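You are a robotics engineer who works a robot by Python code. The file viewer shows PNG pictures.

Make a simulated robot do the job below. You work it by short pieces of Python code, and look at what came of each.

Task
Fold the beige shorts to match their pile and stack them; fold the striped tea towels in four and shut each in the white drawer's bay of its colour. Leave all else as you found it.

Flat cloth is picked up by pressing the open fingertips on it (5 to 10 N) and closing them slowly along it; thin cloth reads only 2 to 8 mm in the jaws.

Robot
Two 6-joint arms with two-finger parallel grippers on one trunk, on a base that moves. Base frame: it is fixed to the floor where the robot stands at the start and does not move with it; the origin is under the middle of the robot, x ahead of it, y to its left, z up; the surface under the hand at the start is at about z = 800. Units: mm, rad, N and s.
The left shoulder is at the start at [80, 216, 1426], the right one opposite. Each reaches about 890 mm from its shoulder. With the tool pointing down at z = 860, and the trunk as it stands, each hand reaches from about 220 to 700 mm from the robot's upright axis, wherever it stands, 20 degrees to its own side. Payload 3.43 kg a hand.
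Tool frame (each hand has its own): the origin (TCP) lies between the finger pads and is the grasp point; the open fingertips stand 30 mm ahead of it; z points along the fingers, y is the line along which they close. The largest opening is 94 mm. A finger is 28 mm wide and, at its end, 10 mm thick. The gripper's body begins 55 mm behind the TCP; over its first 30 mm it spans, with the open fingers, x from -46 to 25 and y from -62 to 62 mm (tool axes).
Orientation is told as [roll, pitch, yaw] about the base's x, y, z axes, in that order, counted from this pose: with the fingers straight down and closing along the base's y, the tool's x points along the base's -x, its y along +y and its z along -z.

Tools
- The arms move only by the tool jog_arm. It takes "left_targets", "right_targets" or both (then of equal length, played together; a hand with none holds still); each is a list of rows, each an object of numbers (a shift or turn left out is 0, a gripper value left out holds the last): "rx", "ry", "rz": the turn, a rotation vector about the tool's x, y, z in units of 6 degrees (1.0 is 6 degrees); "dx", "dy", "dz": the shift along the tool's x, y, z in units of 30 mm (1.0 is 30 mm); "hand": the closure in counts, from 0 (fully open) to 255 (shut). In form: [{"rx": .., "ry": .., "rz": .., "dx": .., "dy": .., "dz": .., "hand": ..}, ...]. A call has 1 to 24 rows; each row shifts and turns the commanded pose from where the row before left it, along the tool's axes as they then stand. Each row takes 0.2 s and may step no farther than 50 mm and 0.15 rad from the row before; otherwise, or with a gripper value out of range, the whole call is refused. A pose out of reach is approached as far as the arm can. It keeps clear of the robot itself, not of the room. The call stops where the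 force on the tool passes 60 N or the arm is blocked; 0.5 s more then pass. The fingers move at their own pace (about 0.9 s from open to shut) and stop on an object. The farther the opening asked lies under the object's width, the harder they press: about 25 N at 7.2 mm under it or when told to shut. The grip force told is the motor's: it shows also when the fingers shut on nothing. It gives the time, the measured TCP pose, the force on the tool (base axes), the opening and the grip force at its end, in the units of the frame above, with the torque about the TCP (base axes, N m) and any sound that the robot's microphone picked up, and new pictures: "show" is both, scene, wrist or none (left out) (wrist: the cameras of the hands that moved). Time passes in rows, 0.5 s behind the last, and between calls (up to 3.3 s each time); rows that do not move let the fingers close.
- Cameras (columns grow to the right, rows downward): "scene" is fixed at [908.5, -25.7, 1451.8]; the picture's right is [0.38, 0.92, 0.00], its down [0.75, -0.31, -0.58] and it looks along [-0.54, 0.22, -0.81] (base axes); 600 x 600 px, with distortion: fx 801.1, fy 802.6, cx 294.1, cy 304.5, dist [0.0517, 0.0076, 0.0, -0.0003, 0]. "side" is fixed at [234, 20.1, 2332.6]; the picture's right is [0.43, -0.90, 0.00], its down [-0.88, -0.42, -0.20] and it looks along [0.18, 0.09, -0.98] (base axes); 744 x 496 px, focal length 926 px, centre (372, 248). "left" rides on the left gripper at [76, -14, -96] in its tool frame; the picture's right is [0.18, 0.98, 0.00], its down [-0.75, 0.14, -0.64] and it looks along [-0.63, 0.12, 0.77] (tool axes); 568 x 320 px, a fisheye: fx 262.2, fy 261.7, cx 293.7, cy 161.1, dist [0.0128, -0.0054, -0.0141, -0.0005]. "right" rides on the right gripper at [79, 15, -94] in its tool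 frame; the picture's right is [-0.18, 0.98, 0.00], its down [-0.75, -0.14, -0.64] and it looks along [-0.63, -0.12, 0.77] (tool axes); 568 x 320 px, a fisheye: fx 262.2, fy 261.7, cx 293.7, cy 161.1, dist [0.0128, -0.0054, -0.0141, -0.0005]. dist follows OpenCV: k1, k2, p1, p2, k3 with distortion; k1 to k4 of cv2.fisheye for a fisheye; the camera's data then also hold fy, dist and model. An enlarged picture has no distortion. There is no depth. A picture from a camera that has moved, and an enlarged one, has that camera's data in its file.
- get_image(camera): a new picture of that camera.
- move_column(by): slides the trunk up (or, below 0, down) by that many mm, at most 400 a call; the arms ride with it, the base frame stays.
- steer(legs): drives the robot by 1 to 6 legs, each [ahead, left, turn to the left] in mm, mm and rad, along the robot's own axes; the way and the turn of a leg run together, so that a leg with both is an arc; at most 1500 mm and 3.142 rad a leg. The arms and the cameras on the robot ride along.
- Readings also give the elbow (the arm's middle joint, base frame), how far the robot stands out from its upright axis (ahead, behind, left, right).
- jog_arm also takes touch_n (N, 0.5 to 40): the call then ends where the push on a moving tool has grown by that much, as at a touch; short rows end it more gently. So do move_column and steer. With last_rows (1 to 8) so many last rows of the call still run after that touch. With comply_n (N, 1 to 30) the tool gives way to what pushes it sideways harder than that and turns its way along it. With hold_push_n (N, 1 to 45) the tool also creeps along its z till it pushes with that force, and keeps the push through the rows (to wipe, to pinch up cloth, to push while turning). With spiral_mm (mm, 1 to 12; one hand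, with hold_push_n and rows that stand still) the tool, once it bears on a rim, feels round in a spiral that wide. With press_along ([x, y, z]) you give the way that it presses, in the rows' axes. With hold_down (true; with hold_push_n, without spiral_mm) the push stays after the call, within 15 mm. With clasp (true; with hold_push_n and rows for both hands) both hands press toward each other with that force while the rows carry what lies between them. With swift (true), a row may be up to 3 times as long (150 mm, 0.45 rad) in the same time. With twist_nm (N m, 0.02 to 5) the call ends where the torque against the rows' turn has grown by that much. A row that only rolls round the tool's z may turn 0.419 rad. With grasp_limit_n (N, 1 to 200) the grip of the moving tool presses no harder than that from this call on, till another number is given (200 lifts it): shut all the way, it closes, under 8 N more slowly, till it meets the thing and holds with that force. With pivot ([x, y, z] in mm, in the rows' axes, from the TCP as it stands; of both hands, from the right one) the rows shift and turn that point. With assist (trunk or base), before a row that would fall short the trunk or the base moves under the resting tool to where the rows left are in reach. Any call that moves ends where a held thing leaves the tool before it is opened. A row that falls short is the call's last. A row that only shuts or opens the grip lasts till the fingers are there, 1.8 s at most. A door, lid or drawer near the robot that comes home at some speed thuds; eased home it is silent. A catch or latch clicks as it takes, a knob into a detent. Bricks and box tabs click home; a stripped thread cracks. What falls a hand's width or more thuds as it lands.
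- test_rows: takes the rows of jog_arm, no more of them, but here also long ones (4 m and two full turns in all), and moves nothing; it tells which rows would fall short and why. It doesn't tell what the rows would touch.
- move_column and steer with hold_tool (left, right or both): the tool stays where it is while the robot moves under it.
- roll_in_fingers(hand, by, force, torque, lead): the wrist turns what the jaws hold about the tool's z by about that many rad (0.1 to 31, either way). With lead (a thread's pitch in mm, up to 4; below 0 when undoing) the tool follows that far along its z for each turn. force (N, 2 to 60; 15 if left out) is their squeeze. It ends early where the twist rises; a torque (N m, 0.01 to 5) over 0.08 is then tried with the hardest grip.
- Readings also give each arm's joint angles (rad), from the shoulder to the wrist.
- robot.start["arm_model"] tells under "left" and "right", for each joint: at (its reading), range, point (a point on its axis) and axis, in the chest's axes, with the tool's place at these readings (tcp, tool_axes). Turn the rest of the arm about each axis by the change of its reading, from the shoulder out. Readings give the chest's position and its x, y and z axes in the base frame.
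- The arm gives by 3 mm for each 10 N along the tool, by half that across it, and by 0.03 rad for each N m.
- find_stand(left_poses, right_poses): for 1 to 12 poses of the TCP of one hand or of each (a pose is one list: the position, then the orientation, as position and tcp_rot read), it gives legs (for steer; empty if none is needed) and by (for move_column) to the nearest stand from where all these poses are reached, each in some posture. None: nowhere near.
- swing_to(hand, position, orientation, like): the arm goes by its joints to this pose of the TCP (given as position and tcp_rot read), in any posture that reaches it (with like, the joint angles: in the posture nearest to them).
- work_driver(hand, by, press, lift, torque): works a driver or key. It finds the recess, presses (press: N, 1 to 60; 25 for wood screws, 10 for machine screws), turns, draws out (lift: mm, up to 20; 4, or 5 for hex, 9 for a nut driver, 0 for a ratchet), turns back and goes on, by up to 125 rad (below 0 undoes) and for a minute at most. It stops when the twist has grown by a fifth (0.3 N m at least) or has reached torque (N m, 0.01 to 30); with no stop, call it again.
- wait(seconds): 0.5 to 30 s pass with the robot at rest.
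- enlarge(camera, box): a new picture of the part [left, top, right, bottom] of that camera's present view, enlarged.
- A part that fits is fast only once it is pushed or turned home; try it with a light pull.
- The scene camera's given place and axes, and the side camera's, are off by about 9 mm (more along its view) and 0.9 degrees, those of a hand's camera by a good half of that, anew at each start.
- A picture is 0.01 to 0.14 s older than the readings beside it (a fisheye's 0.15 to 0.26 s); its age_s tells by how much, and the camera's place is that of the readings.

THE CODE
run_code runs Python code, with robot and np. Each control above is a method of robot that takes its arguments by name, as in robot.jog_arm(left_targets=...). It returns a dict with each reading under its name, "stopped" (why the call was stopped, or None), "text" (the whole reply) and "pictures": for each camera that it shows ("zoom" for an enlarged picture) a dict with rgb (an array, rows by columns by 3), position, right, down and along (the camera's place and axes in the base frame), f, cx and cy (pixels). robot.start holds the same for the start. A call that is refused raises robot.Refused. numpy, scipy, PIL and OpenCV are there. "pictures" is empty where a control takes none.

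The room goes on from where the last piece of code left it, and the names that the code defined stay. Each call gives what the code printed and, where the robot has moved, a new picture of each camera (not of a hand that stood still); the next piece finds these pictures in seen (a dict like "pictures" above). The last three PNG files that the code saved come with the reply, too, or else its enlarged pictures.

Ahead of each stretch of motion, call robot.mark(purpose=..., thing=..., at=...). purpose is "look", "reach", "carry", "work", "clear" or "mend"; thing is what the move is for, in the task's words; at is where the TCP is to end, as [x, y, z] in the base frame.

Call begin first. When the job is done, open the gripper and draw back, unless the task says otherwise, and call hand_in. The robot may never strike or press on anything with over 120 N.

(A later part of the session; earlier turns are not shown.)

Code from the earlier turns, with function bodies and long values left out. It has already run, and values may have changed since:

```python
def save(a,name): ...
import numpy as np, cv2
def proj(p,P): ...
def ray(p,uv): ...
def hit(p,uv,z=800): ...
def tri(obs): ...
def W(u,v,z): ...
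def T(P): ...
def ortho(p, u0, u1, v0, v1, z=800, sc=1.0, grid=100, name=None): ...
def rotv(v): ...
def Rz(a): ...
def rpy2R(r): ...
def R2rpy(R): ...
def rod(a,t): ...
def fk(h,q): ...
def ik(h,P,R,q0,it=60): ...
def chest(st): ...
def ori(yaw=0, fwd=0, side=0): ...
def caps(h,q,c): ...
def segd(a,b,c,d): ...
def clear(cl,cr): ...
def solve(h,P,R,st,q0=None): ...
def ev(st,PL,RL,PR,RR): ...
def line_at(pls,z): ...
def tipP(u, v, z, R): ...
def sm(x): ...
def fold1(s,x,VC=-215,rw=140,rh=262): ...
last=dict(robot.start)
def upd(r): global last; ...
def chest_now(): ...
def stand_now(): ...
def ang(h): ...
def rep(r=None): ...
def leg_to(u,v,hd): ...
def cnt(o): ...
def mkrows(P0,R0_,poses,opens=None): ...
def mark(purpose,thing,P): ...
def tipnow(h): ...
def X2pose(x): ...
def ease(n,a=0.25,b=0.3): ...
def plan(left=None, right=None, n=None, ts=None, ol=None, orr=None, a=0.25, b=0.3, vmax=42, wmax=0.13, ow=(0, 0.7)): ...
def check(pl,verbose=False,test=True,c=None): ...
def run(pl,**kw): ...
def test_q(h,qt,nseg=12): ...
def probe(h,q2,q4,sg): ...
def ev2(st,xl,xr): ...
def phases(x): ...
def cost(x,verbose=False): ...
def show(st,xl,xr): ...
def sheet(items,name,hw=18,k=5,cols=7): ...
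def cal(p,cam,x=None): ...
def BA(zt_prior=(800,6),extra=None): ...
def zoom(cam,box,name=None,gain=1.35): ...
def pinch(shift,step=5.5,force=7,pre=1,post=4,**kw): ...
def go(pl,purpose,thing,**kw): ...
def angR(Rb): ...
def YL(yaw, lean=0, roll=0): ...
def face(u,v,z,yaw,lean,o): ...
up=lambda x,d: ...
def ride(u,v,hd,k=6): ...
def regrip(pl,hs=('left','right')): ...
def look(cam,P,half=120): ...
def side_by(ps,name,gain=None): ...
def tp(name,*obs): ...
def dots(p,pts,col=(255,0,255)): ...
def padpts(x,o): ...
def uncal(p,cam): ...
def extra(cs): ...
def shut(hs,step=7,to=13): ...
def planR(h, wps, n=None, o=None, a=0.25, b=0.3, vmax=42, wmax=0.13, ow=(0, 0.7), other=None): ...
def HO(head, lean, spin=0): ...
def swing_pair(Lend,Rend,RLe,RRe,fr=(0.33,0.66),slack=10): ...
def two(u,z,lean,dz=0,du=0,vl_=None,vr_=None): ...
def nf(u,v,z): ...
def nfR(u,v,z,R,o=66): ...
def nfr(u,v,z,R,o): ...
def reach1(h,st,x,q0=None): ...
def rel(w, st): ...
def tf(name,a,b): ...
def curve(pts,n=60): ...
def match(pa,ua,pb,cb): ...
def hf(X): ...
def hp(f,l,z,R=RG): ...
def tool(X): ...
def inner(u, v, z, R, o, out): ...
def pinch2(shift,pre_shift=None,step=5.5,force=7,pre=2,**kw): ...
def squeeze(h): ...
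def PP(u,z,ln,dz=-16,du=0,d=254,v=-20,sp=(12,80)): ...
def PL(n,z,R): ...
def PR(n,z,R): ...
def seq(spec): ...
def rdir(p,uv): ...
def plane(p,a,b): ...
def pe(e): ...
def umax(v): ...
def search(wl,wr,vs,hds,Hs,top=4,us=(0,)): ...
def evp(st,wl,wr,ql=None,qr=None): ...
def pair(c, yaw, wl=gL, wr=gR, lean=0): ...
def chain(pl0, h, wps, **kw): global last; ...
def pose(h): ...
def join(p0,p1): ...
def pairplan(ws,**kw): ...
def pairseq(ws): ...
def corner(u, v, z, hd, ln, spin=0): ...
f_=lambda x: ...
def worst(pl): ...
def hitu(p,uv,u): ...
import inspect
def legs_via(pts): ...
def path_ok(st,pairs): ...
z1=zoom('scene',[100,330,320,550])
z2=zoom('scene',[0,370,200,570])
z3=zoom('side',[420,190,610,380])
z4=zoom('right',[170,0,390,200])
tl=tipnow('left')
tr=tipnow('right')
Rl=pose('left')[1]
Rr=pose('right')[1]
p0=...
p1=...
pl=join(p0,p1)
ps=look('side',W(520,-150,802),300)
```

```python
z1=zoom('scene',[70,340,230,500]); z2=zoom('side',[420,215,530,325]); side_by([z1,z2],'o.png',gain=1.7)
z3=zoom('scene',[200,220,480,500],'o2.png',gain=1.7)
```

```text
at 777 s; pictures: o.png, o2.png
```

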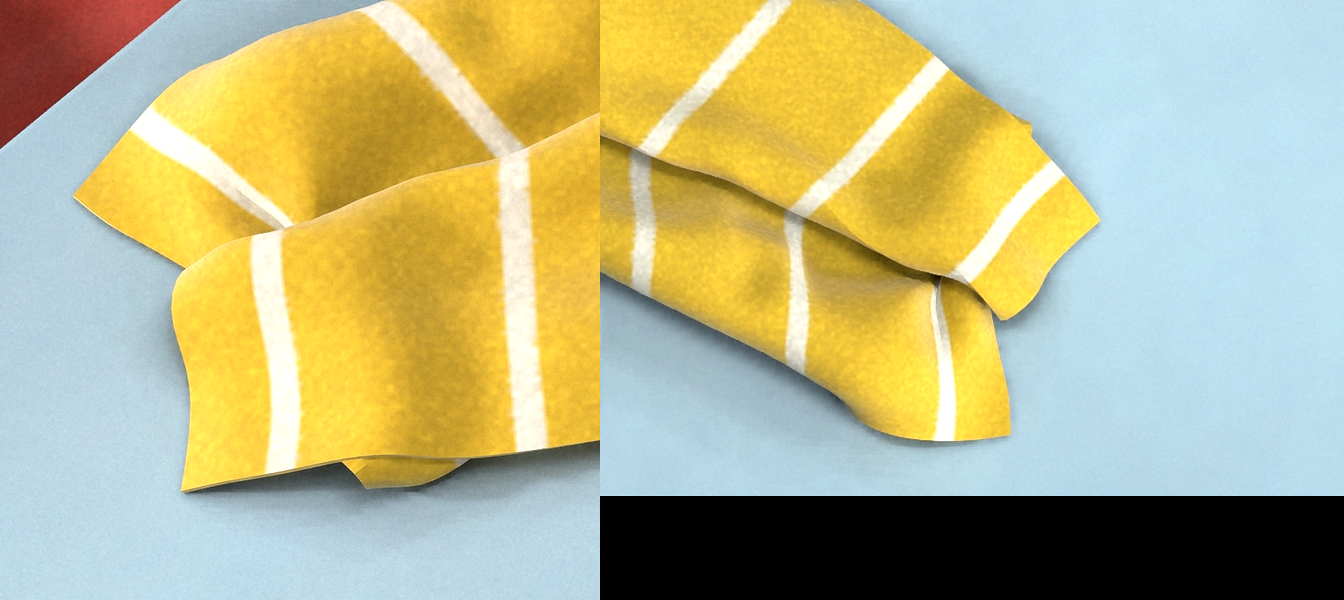

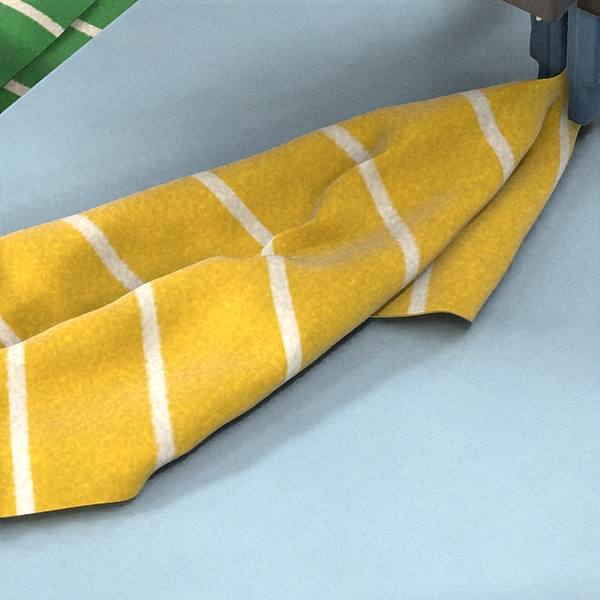

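```python
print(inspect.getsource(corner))
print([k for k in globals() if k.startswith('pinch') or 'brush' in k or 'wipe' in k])
C3=tp('C3',(z1,(183,491)),(z2,(500,219)))
C4=tp('C4',(z1,(74,197)),(z2,(410,436)))
tp('s3',(z1,(282,471)),(z2,(458,167))); tp('s4',(z1,(140,118)),(z2,(345,441)))
tp('s3b',(z1,(530,449)),(z2,(342,63)))
tp('F2',(z1,(366,488)),(z2,(432,124)))
tp('F1',(z1,(175,300)),(z2,(403,319)))
tp('s3top',(z1,(265,235)),(z2,(358,277)))
```

```text
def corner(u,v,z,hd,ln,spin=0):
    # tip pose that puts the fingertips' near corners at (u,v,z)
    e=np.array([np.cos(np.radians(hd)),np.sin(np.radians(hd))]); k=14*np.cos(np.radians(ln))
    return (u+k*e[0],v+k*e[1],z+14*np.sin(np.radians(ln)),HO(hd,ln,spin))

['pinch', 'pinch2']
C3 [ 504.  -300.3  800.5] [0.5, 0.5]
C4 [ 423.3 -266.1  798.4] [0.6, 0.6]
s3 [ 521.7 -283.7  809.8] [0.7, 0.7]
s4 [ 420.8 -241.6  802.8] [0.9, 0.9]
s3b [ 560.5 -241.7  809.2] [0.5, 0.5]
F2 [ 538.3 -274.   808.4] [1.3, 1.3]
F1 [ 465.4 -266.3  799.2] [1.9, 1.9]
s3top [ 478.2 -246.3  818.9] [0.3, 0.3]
at 777 s; pictures: none, as the robot has not moved
```

```python
tl=tipnow('left'); Rl=pose('left')[1]
RC3=ori(-186,0,4)
p0=seq({'left':[(*tl[:3],Rl,25),(tl[0],tl[1],tl[2]+2,Rl,35),(tl[0]-2,tl[1],tl[2]+12,Rl,42)]})
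p1=chain(p0,'left',[(590,30,870,ori(-102,8,0)),(530,-190,878,ori(-160,2,3)),(504,-286,832,RC3)],a=0.25,b=0.35)
pl=join(p0,p1); print([r_.get('hand') for r_ in pl['rows']['left']])
r=go(pl,'mend','yellow striped tea towel',at='left')
pL=zoom('left',[170,0,430,220]); z1=zoom('scene',[50,340,250,540])
side_by([pL,z1],'o.png',gain=1.6)
```

```text
[187, 160, 141, None, None, None, None, None, None, None, None, None, None, None, None, None, None, None, None, None]
rows 20 step 30 turn 0.13 clear 61
  left {'err': 0.01, 'marg': 0.27, 'elbow': 0.78, 'wrist': 1.32, 'wallv': 419.56, 'wallu': 340.29, 'lowarm': 877.48, 'dq': 0.09} [-0.41, 0.72, 0.0, 0.78, -0.06, -1.54, -2.69]
stopped: None
t 784.9 stand u -101 v -200 hd -8.1 H 1372
left tip [ 505.6 -287.   834.2] ang [174.4  -0.3   3.7] F [-0.8  2.1  0.4] open 42.0 grip 0.1 q [-0.407, 0.73, 0.0, 0.775, -0.051, -1.543, -2.69]
right tip [ 461.5 -450.   925.7] ang [74.6  9.8  5.1] F [-1.7  0.1 -0.5] open 44.6 grip 0.2 q [-0.045, 0.394, 0.0, 1.625, 0.108, -1.855, -1.351]
at 785 s; pictures: scene, left, side, o.png
```

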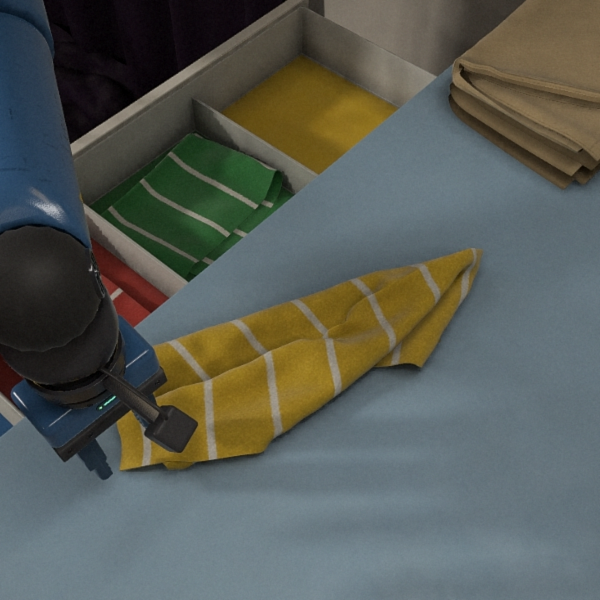

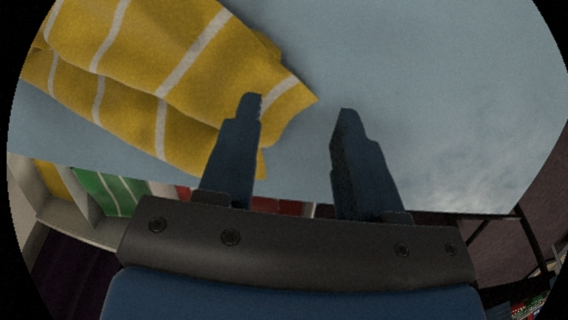

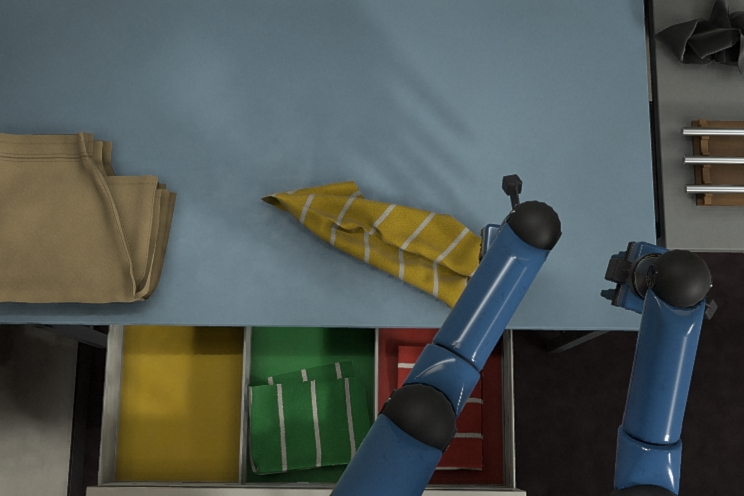

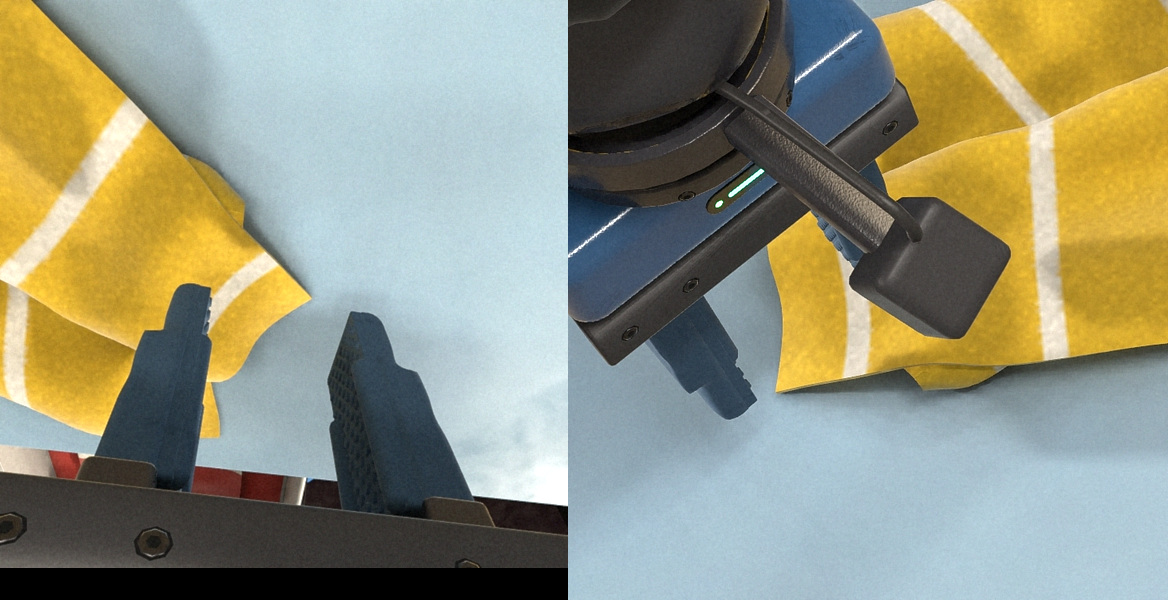

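```python
print(T(hit(pL,(311,298),802)),T(hit(pL,(219,437),801)),T(hit(pL,(244,205),808)))
tp('C3',(pL,(311,298)),(z1,(208,392)))
pl=planR('left',[(504,-286,807,RC3)],n=4,a=0.2,b=0.5)
r=go(pl,'mend','yellow striped tea towel',at='left')
pL=zoom('left',[210,30,390,190]); z1=zoom('scene',[70,390,210,530])
side_by([pL,z1],'o.png',gain=1.6)
```

```text
[ 504.1 -299.2  802. ] [ 425.  -265.7  801. ] [ 536.4 -272.8  808. ]
C3 [ 504.2 -299.3  801.4] [0.4, 0.4]
rows 4 step 9 turn 0.00 clear 61
  left {'err': 0.05, 'marg': 0.31, 'elbow': 0.64, 'wrist': 1.43, 'wallv': 551.15, 'wallu': 392.25, 'lowarm': 872.39, 'dq': 0.04} [-0.41, 0.76, 0.0, 0.64, -0.06, -1.43, -2.69]
stopped: None
t 786.0 stand u -101 v -200 hd -8.1 H 1372
left tip [ 504.8 -285.4  807.3] ang [174.    0.    3.9] F [-0.9  1.   1.2] open 42.0 grip 0.1 q [-0.408, 0.756, 0.0, 0.639, -0.059, -1.431, -2.69]
right tip [ 461.5 -450.   925.7] ang [74.6  9.8  5.1] F [-1.6  0.1 -0.5] open 44.6 grip 0.1 q [-0.045, 0.394, 0.0, 1.625, 0.108, -1.855, -1.351]
at 786 s; pictures: scene, left, side, o.png
```

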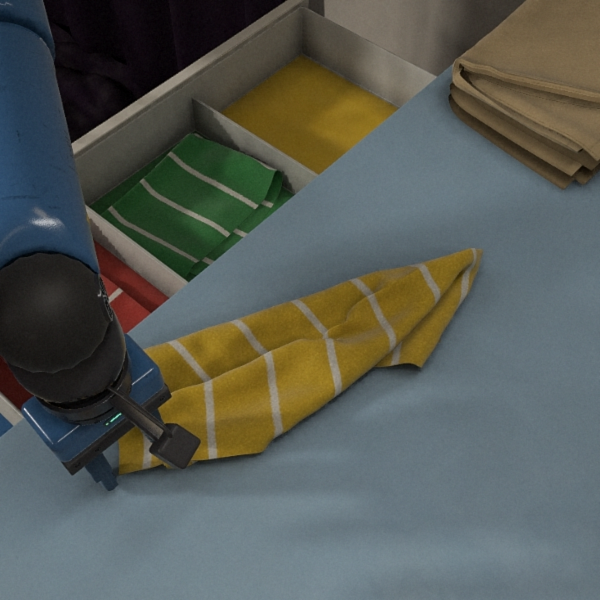

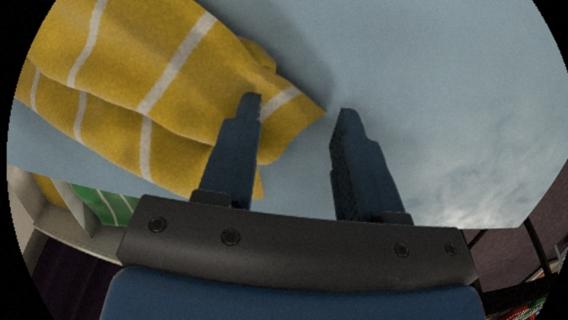

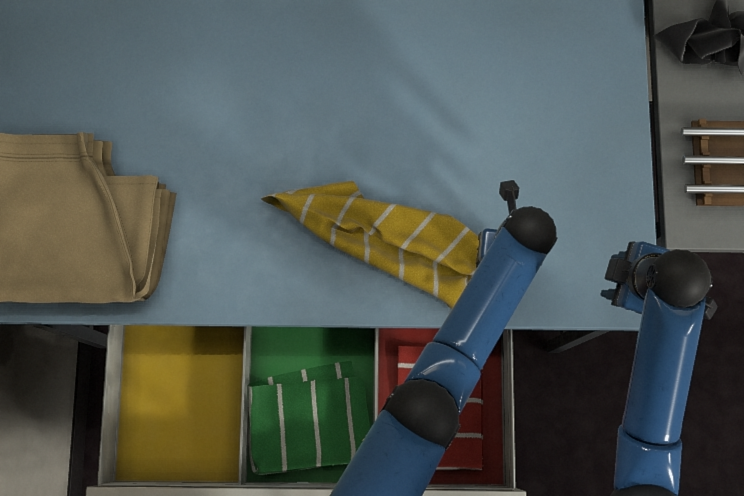

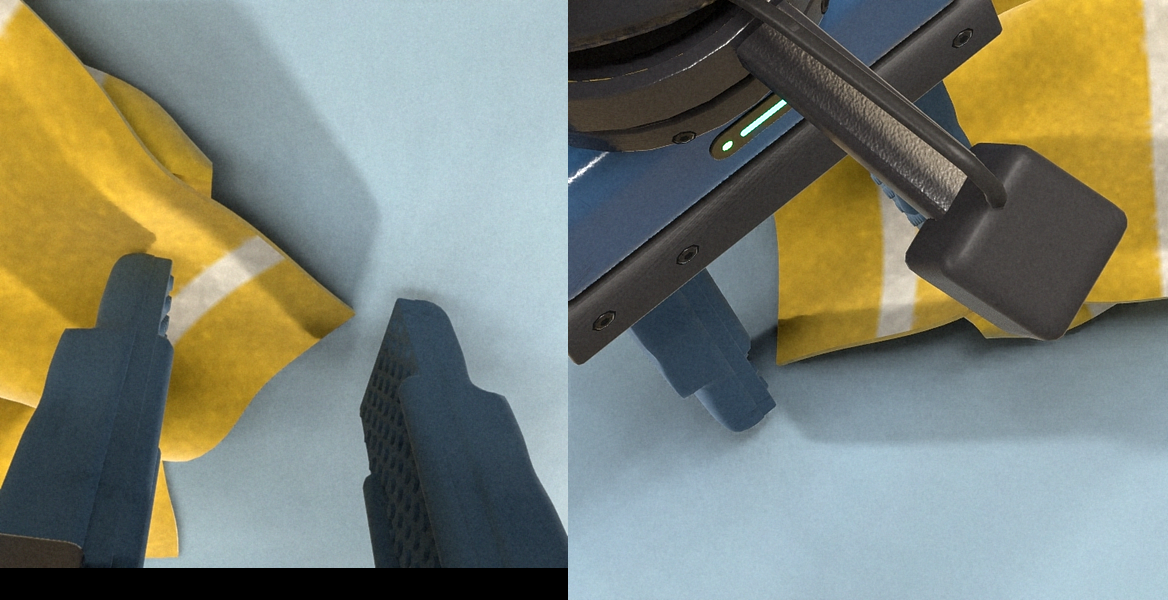

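```python
r=pinch2({'left':(0,0)},force=6,pre=4); rep(r)
if last['left_grip_force']<15: squeeze('left')
pL=zoom('left',[230,40,370,170]); z1=zoom('scene',[70,390,210,530])
side_by([pL,z1],'o.png',gain=1.6)
```

```text
stopped: None
t 795.1 stand u -102 v -200 hd -8.1 H 1372
left tip [ 504.9 -285.1  802.7] ang [174.    0.3   4.3] F [-2.1  3.5  7.2] open 3.1 grip 4.7 q [-0.41, 0.773, 0.0, 0.59, -0.066, -1.4, -2.683]
right tip [ 460.7 -449.7  926.4] ang [74.6  9.8  5.1] F [-2.3  0.7 -0.2] open 44.6 grip 0.1 q [-0.045, 0.394, 0.0, 1.625, 0.108, -1.855, -1.351]
left 2.4 17.7 797.0
at 797 s; pictures: scene, left, side, o.png
```

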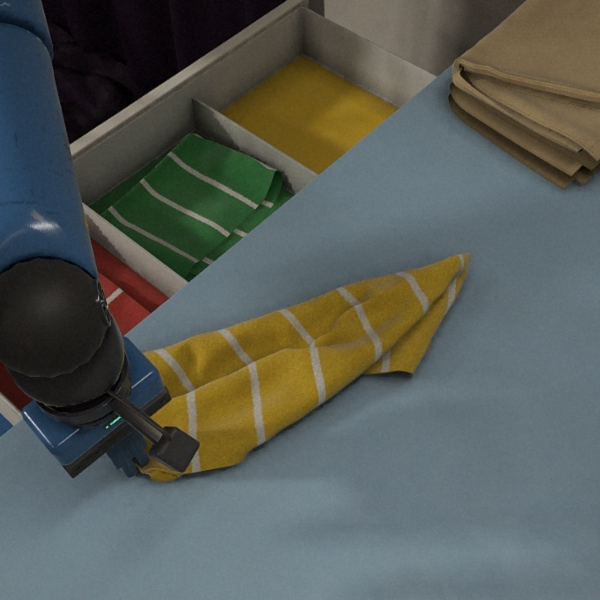

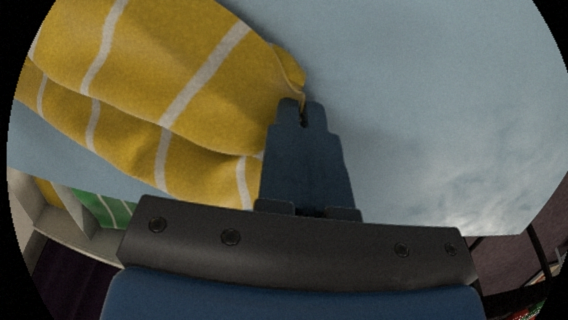

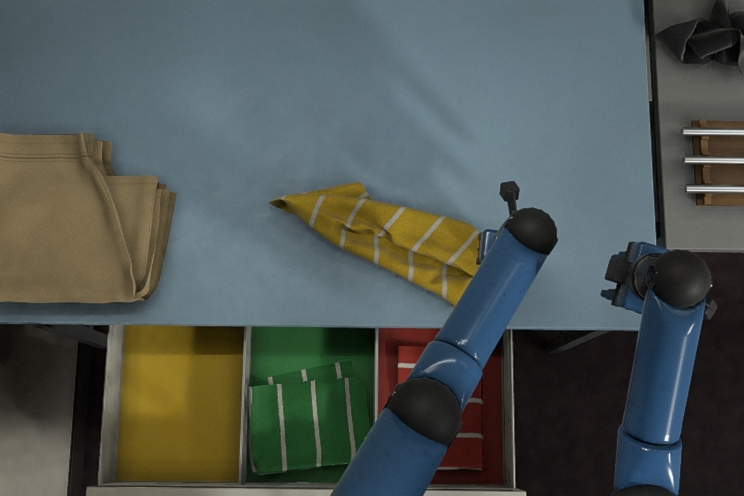

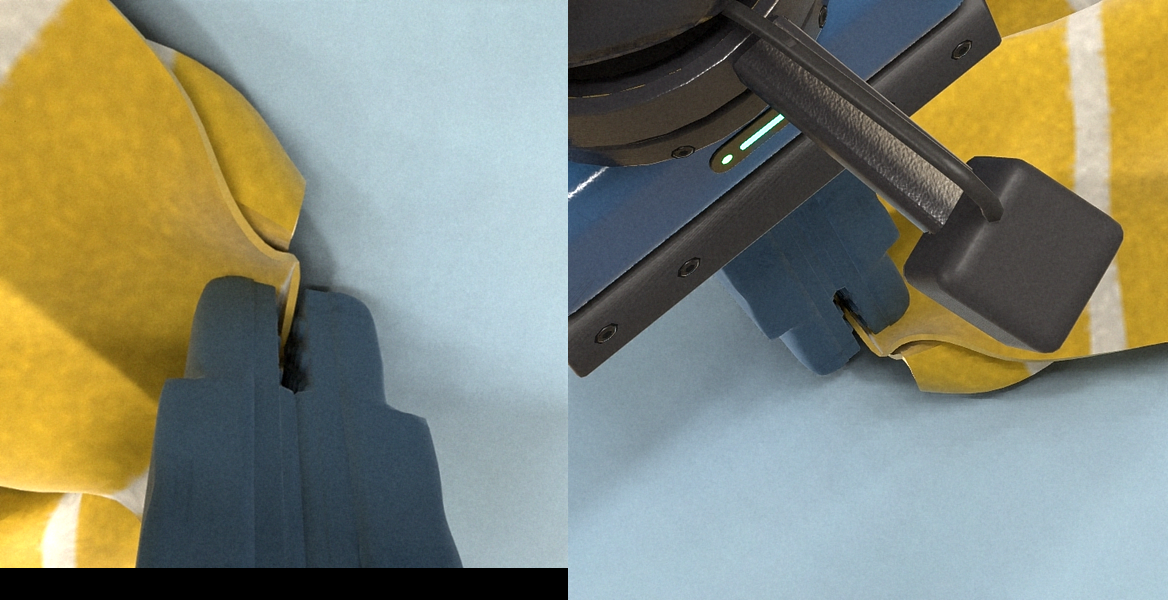

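```python
RC4=ori(-42,0,0)
pl=planR('left',[(515,-272,845,ori(-182,2,3)),(555,-200,880,ori(-160,4,0)),(580,-150,885,ori(-140,5,0))],a=0.25,b=0.35,
 other=('right',[(460,-440,920,ori(50,8,4)),(450,-370,890,ori(0,4,2)),(438,-280,850,RC4)],50))
check(pl)
```

```text
rows 21 step 16 turn 0.12 clear 63
  left {'err': 0.03, 'marg': 0.32, 'elbow': 0.62, 'wrist': 1.42, 'wallv': 551.04, 'wallu': 357.48, 'lowarm': 870.57, 'dq': 0.07} [-0.13, 0.66, 0.0, 1.05, -0.02, -1.63, -2.18]
  right {'err': 0.03, 'marg': 0.14, 'elbow': 1.3, 'wrist': 1.76, 'wallv': 793.66, 'wallu': 486.4, 'lowarm': 918.0, 'dq': 0.15} [-0.43, 0.45, 0.0, 1.3, -0.0, -1.76, 1.02]
  test: every row is in reach
at 797 s; pictures: scene, side
```

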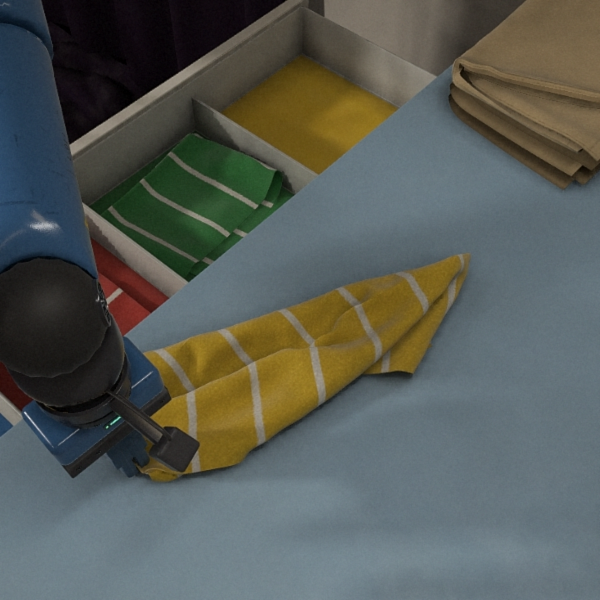

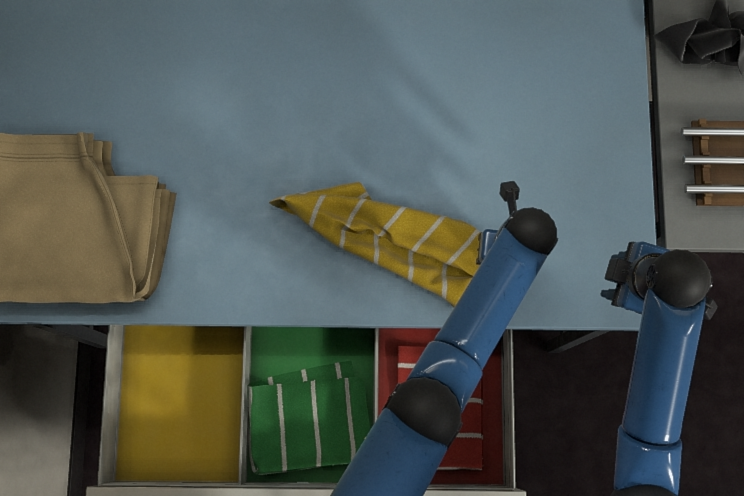

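```python
r=go(pl,'mend','yellow striped tea towel',at='right')
pR=zoom('right',[160,0,420,220]); z1=zoom('scene',[40,300,300,560])
side_by([pR,z1],'o.png',gain=1.6)
```

```text
rows 21 step 16 turn 0.12 clear 63
  left {'err': 0.03, 'marg': 0.32, 'elbow': 0.62, 'wrist': 1.42, 'wallv': 551.04, 'wallu': 357.48, 'lowarm': 870.57, 'dq': 0.07} [-0.13, 0.66, 0.0, 1.05, -0.02, -1.63, -2.18]
  right {'err': 0.03, 'marg': 0.14, 'elbow': 1.3, 'wrist': 1.76, 'wallv': 793.66, 'wallu': 486.4, 'lowarm': 918.0, 'dq': 0.15} [-0.43, 0.45, 0.0, 1.3, -0.0, -1.76, 1.02]
stopped: None
t 801.6 stand u -101 v -200 hd -8.1 H 1372
left tip [ 579.8 -149.2  880.6] ang [-140.1    4.8   -0.3] F [0.8 1.9 0.8] open 2.4 grip 17.0 q [-0.124, 0.661, 0.0, 1.044, -0.017, -1.623, -2.182]
right tip [ 437.2 -280.8  848.9] ang [-41.5  -0.   -0.3] F [-1.1 -2.9 -0.4] open 50.6 grip 0.2 q [-0.429, 0.452, 0.0, 1.302, -0.005, -1.756, 1.012]
at 802 s; pictures: scene, right, left, side, o.png
```

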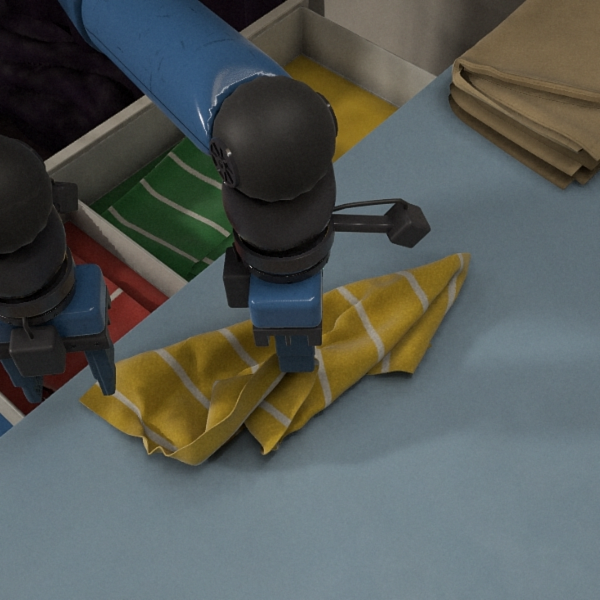

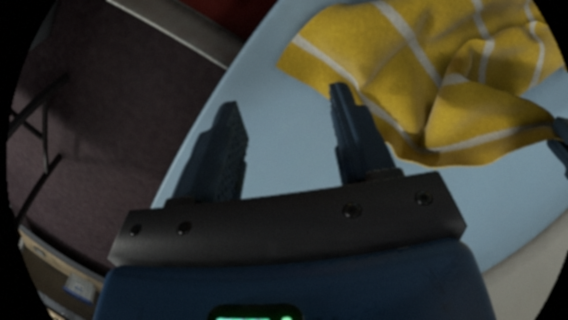

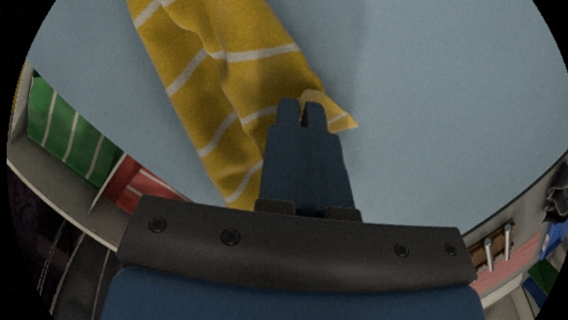

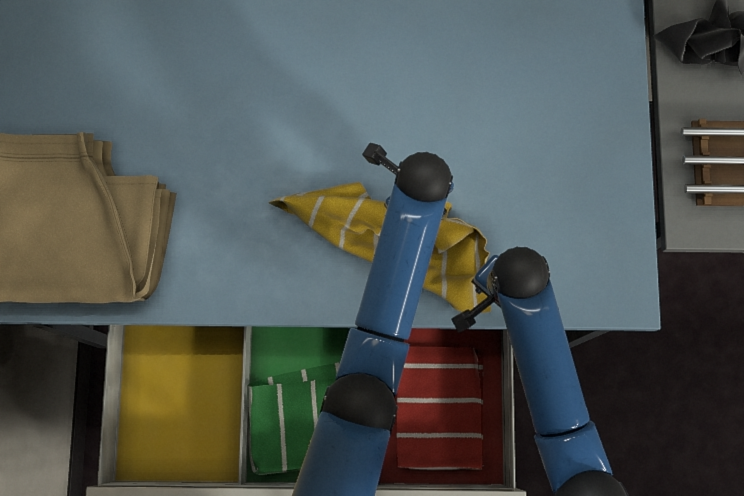

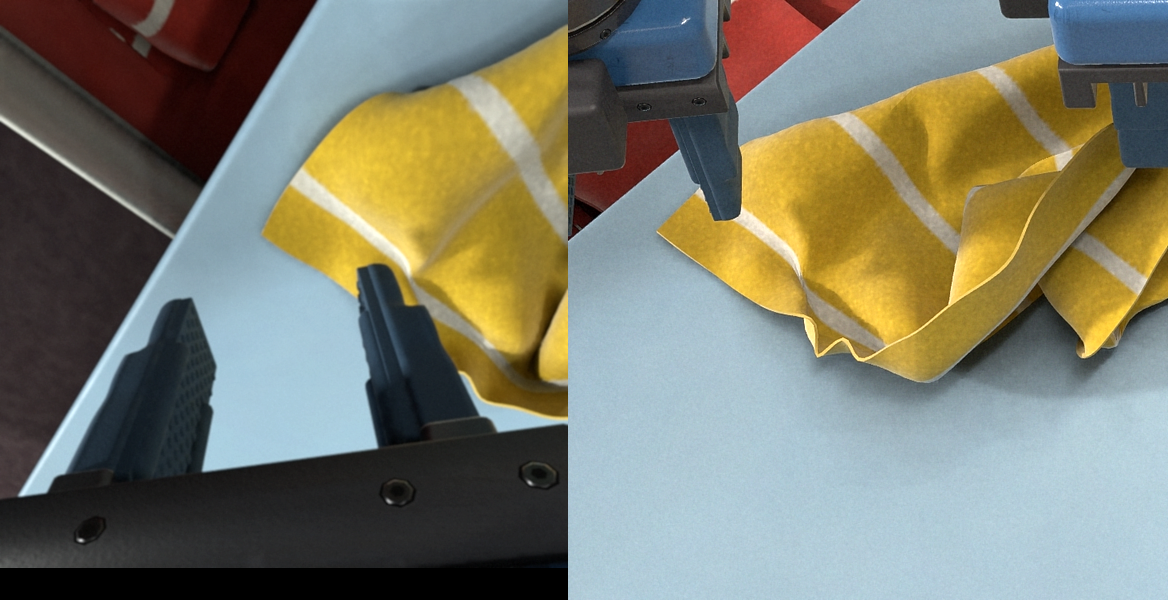

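```python
C4=tp('C4',(pR,(262,232)),(z1,(89,233)))
a_=T(hit(pR,(300,168),803)); b_=T(hit(pR,(352,291),802)); print(a_,b_)
d1=a_[:2]-C4[:2]; d2=b_[:2]-C4[:2]; a1=np.degrees(np.arctan2(d1[1],d1[0])); a2=np.degrees(np.arctan2(d2[1],d2[0])); print(a1,a2)
bis=(a1+a2)/2; e=np.array([np.cos(np.radians(bis)),np.sin(np.radians(bis))])
c=C4[:2]+e*18; print(bis,c,'A outer',c-e*35)
RC4=ori(bis-90,0,0)
pl=planR('right',[(*c,805,RC4)],n=5,a=0.2,b=0.5)
r=go(pl,'mend','yellow striped tea towel',at='right')
pR=zoom('right',[200,30,390,190]); z1=zoom('scene',[30,340,170,480])
side_by([pR,z1],'o.png',gain=1.6)
```

```text
C4 [ 423.3 -277.4  798.7] [0.6, 0.6]
[ 420.7 -249.   803. ] [ 467.5 -272.6  802. ]
95.32600642965663 6.23778421536496
50.78189532251079 [ 434.7 -263.5] A outer [ 412.6 -290.6]
rows 5 step 13 turn 0.01 clear 67
  right {'err': 0.03, 'marg': 0.28, 'elbow': 1.15, 'wrist': 1.61, 'wallv': 779.56, 'wallu': 499.11, 'lowarm': 873.0, 'dq': 0.04} [-0.46, 0.46, 0.0, 1.15, -0.0, -1.61, 1.01]
stopped: None
t 802.8 stand u -101 v -200 hd -8.1 H 1372
left tip [ 579.7 -149.2  880.4] ang [-140.1    4.8   -0.3] F [0.7 1.9 0.7] open 2.4 grip 17.0 q [-0.126, 0.661, 0.0, 1.044, -0.017, -1.623, -2.182]
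right tip [ 435.  -263.2  805.1] ang [-39.6   0.1  -0.2] F [-1.5 -1.3  0. ] open 50.6 grip 0.1 q [-0.463, 0.461, 0.0, 1.152, -0.003, -1.613, 1.016]
at 803 s; pictures: scene, right, side, o.png
```

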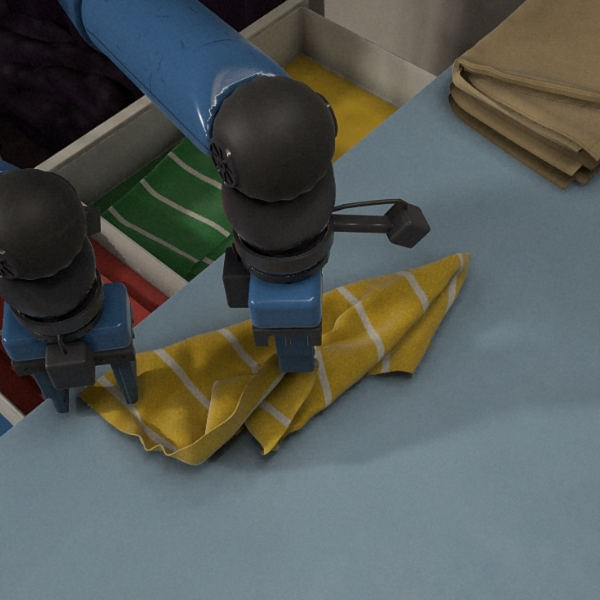

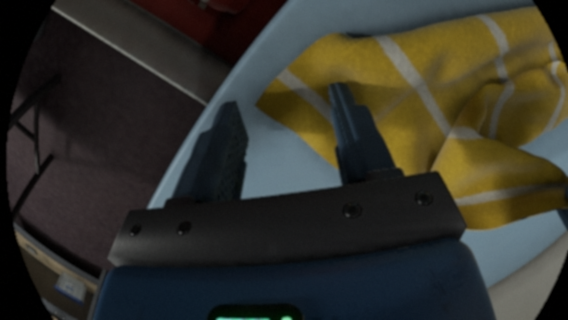

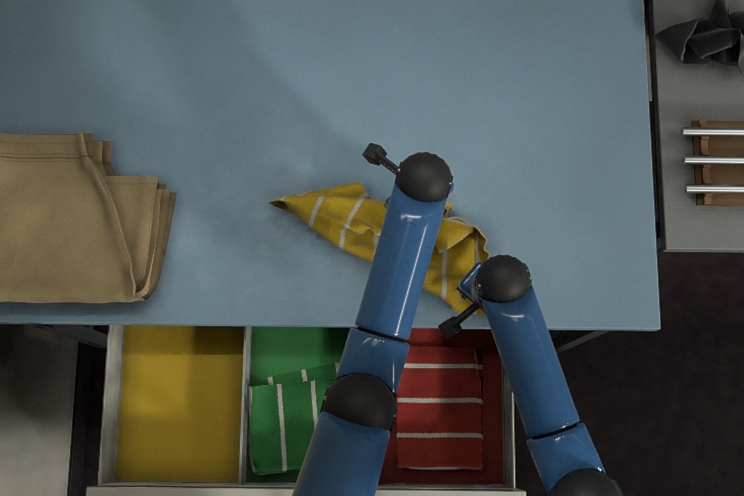

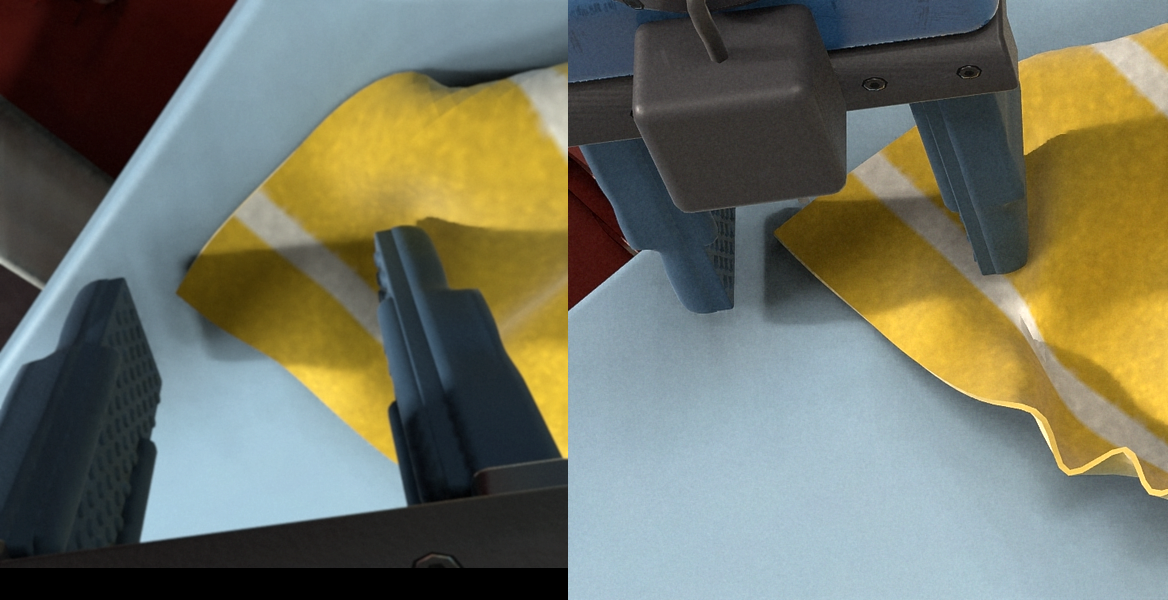

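```python
r=pinch2({'right':(0,0)},force=6,pre=3); rep(r)
if last['right_grip_force']<15: squeeze('right')
pR=zoom('right',[220,40,360,170]); z1=zoom('scene',[30,340,170,480])
side_by([pR,z1],'o.png',gain=1.6)
```

```text
stopped: None
t 814.0 stand u -102 v -200 hd -8.1 H 1372
left tip [ 579.3 -149.1  880.9] ang [-140.1    4.8   -0.3] F [0.4 1.9 0.4] open 2.4 grip 17.4 q [-0.126, 0.661, 0.0, 1.044, -0.017, -1.623, -2.182]
right tip [ 436.7 -262.5  801.4] ang [-39.6   0.2   0.1] F [-1.6  0.2  6. ] open 4.1 grip 4.6 q [-0.461, 0.466, 0.0, 1.129, 0.0, -1.592, 1.011]
right 2.9 24.7 815.6
at 816 s; pictures: scene, right, side, o.png
```

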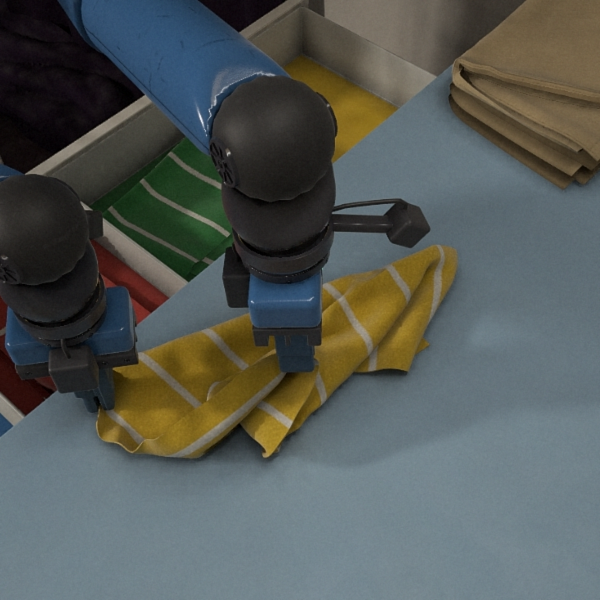

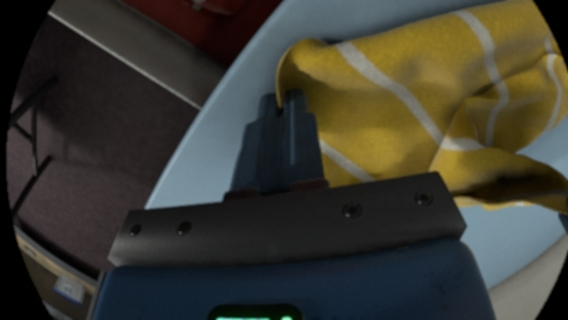

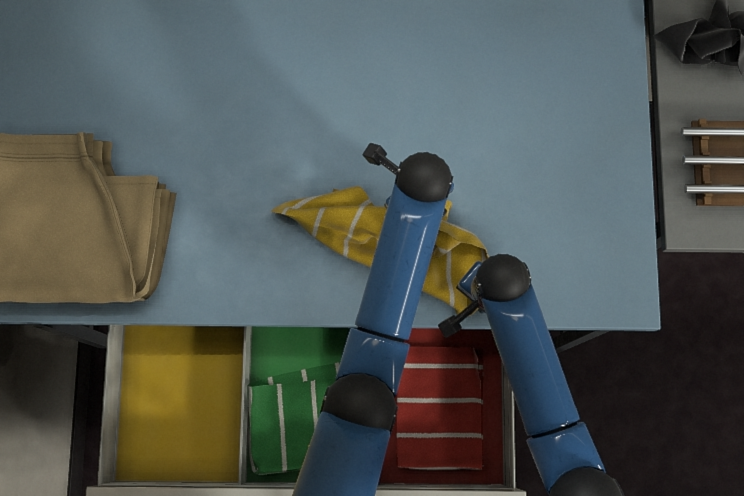

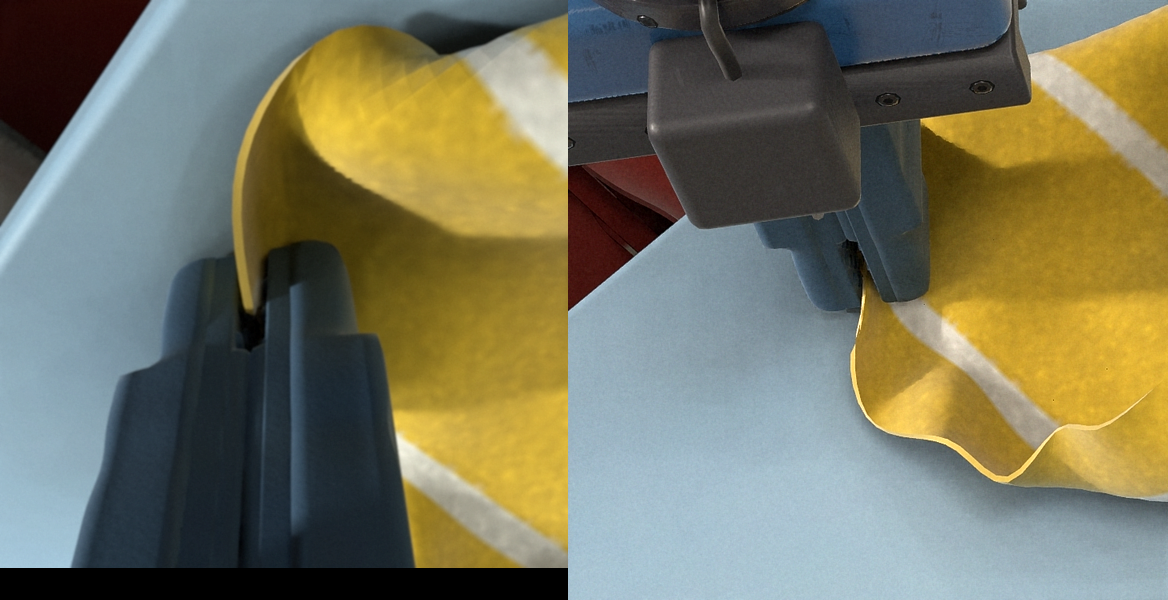

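```python
VC=-372; HW=119
def both(u,z,yw,fw,sd,hw=None,vc=None):
    hw=hw or HW; vc=VC if vc is None else vc
    return (u,vc+hw,z,ori(-yw,fw,-sd)),(u,vc-hw,z,ori(yw,fw,sd))
hl,hr=both(425,1215,95,45,12)
pl=planR('left',[(572,-158,935,ori(-130,10,-3)),(520,-205,1070,ori(-112,28,-8)),hl],a=0.25,b=0.4,
   other=('right',[(442,-292,880,ori(-5,8,3)),(440,-405,1045,ori(50,27,8)),hr],None))
check(pl)
print([round(np.linalg.norm((a[0]+30*a[1][:,2])-(b[0]+30*b[1][:,2]))) for a,b in zip(pl['poses']['left'],pl['poses']['right'])])
s=stand_now(); S0=(s[0],s[1],np.degrees(s[2]),s[3])
for w in [(425,1215,95,45,12),(480,1145,95,42,12),(650,975,100,25,10),(560,955,110,14,5),(490,895,120,6,2),(452,808,130,0,0)]:
    print(w,end=' '); pe(evp(S0,*both(*w)))
```

```text
rows 25 step 27 turn 0.13 clear 72
  left {'err': 0.04, 'marg': -0.1, 'elbow': 1.05, 'wrist': 1.62, 'wallv': 551.0, 'wallu': 357.99, 'lowarm': 946.7, 'dq': 0.08} [-0.58, 0.54, 0.0, 2.35, -0.43, -2.11, -1.22]
  right {'err': 0.01, 'marg': -0.11, 'elbow': 1.14, 'wrist': 1.6, 'wallv': 779.52, 'wallu': 499.72, 'lowarm': 871.3, 'dq': 0.15} [0.17, 0.53, 0.0, 2.37, 0.43, -2.12, -1.51]
[198, 197, 197, 196, 195, 195, 195, 195, 197, 199, 202, 206, 210, 213, 217, 220, 222, 225, 227, 230, 233, 235, 237, 238, 238]
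(425, 1215, 95, 45, 12) {'err': 0.0, 'marg': -0.11, 'elb': 2.35, 'clear': 169.68, 'low': 1026.18, 'inw': 0.58} [-0.58, 0.54, 0.0, 2.35, -0.43, -2.11, -1.22] [0.17, 0.53, 0.0, 2.37, 0.43, -2.12, -1.51]
(480, 1145, 95, 42, 12) {'err': 0.01, 'marg': 0.12, 'elb': 2.14, 'clear': 171.86, 'low': 1009.3, 'inw': 0.47} [-0.47, 0.45, 0.0, 2.16, -0.27, -1.88, -1.15] [0.13, 0.46, 0.0, 2.14, 0.35, -1.88, -1.61]
(650, 975, 100, 25, 10) {'err': 0.01, 'marg': 0.61, 'elb': 0.94, 'clear': 169.36, 'low': 1074.02, 'inw': 0.24} [-0.24, 0.73, 0.0, 1.13, -0.01, -1.4, -1.33] [0.03, 0.83, 0.0, 0.94, 0.23, -1.37, -1.88]
(560, 955, 110, 14, 5) {'err': 0.0, 'marg': 0.31, 'elb': 1.26, 'clear': 138.71, 'low': 1045.91, 'inw': 0.3} [-0.3, 0.62, 0.0, 1.34, -0.03, -1.7, -1.47] [0.01, 0.66, 0.0, 1.26, 0.12, -1.69, -2.03]
(490, 895, 120, 6, 2) {'err': 0.05, 'marg': 0.25, 'elb': 1.35, 'clear': 116.88, 'low': 1017.56, 'inw': 0.35} [-0.35, 0.5, 0.0, 1.37, -0.02, -1.76, -1.6] [0.0, 0.51, 0.0, 1.35, 0.05, -1.76, -2.22]
(452, 808, 130, 0, 0) {'err': 0.01, 'marg': 0.38, 'elb': 1.17, 'clear': 100.75, 'low': 982.25, 'inw': 0.38} [-0.38, 0.46, 0.0, 1.17, 0.0, -1.62, -1.75] [-0.01, 0.45, 0.0, 1.18, -0.0, -1.63, -2.4]
at 816 s; pictures: none, as the robot has not moved
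```

```python
hl,hr=both(425,1215,92,58,8)
pl=planR('left',[(572,-158,935,ori(-130,13,-3)),(520,-205,1070,ori(-110,36,-6)),hl],a=0.25,b=0.4,wmax=0.14,
   other=('right',[(442,-292,880,ori(-5,11,3)),(440,-405,1045,ori(50,36,6)),hr],None))
cm,w=check(pl)
if min(x['marg'] for x in w.values())>0.04: r=go(pl,'mend','yellow striped tea towel',at='left')
```

```text
rows 24 step 28 turn 0.14 clear 72
  left {'err': 0.02, 'marg': 0.16, 'elbow': 1.05, 'wrist': 1.62, 'wallv': 551.0, 'wallu': 358.23, 'lowarm': 946.75, 'dq': 0.08} [-0.69, 0.4, 0.0, 2.38, -0.64, -1.85, -1.19]
  right {'err': 0.02, 'marg': 0.08, 'elbow': 1.14, 'wrist': 1.6, 'wallv': 779.59, 'wallu': 499.92, 'lowarm': 871.46, 'dq': 0.15} [0.15, 0.36, 0.0, 2.49, 0.33, -1.84, -1.55]
  test: every row is in reach
rows 24 step 28 turn 0.14 clear 72
  left {'err': 0.02, 'marg': 0.16, 'elbow': 1.05, 'wrist': 1.62, 'wallv': 551.0, 'wallu': 358.23, 'lowarm': 946.75, 'dq': 0.08} [-0.69, 0.4, 0.0, 2.38, -0.64, -1.85, -1.19]
  right {'err': 0.02, 'marg': 0.08, 'elbow': 1.14, 'wrist': 1.6, 'wallv': 779.59, 'wallu': 499.92, 'lowarm': 871.46, 'dq': 0.15} [0.15, 0.36, 0.0, 2.49, 0.33, -1.84, -1.55]
stopped: None
t 820.9 stand u -101 v -200 hd -8.1 H 1372
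left tip [ 424.9 -252.6 1215.6] ang [-91.8  58.   -7.8] F [-0.6 -0.1  0.5] open 2.2 grip 17.6 q [-0.689, 0.407, 0.0, 2.382, -0.644, -1.852, -1.197]
right tip [ 424.1 -491.2 1211.4] ang [92.2 57.8  8.2] F [-7.4  1.1 -1.4] open 2.9 grip 25.2 q [0.152, 0.347, 0.0, 2.487, 0.335, -1.84, -1.559]
at 821 s; pictures: scene, right, left, side
```

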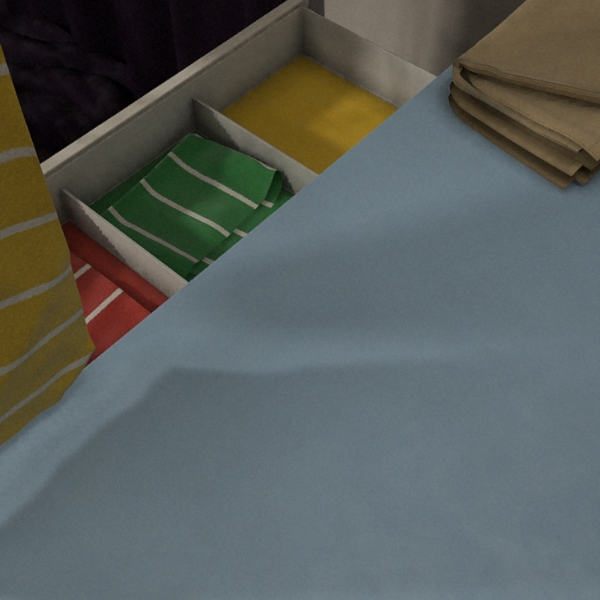

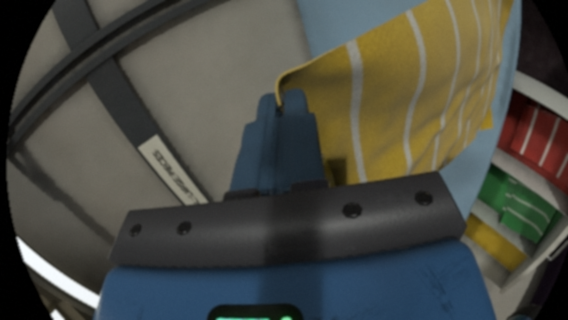

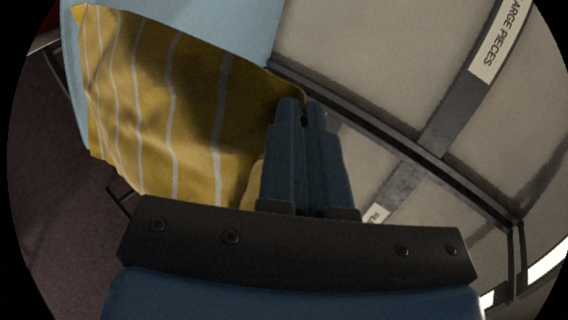

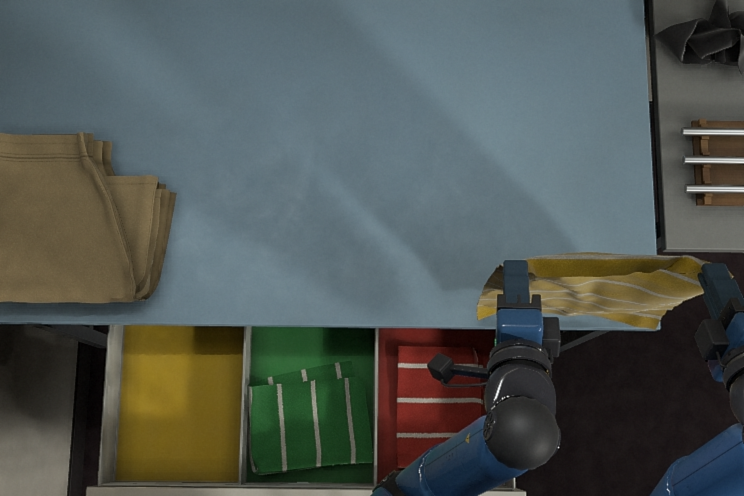

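```python
z1=zoom('scene',[0,290,170,460]); z2=zoom('side',[460,220,700,380]); side_by([z1,z2],'o.png',gain=1.7)
pL=zoom('left',[30,0,230,200]); pR=zoom('right',[380,0,560,180]); side_by([pL,pR],'o2.png',gain=1.8)
```

```text
at 823 s; pictures: o.png, o2.png
```

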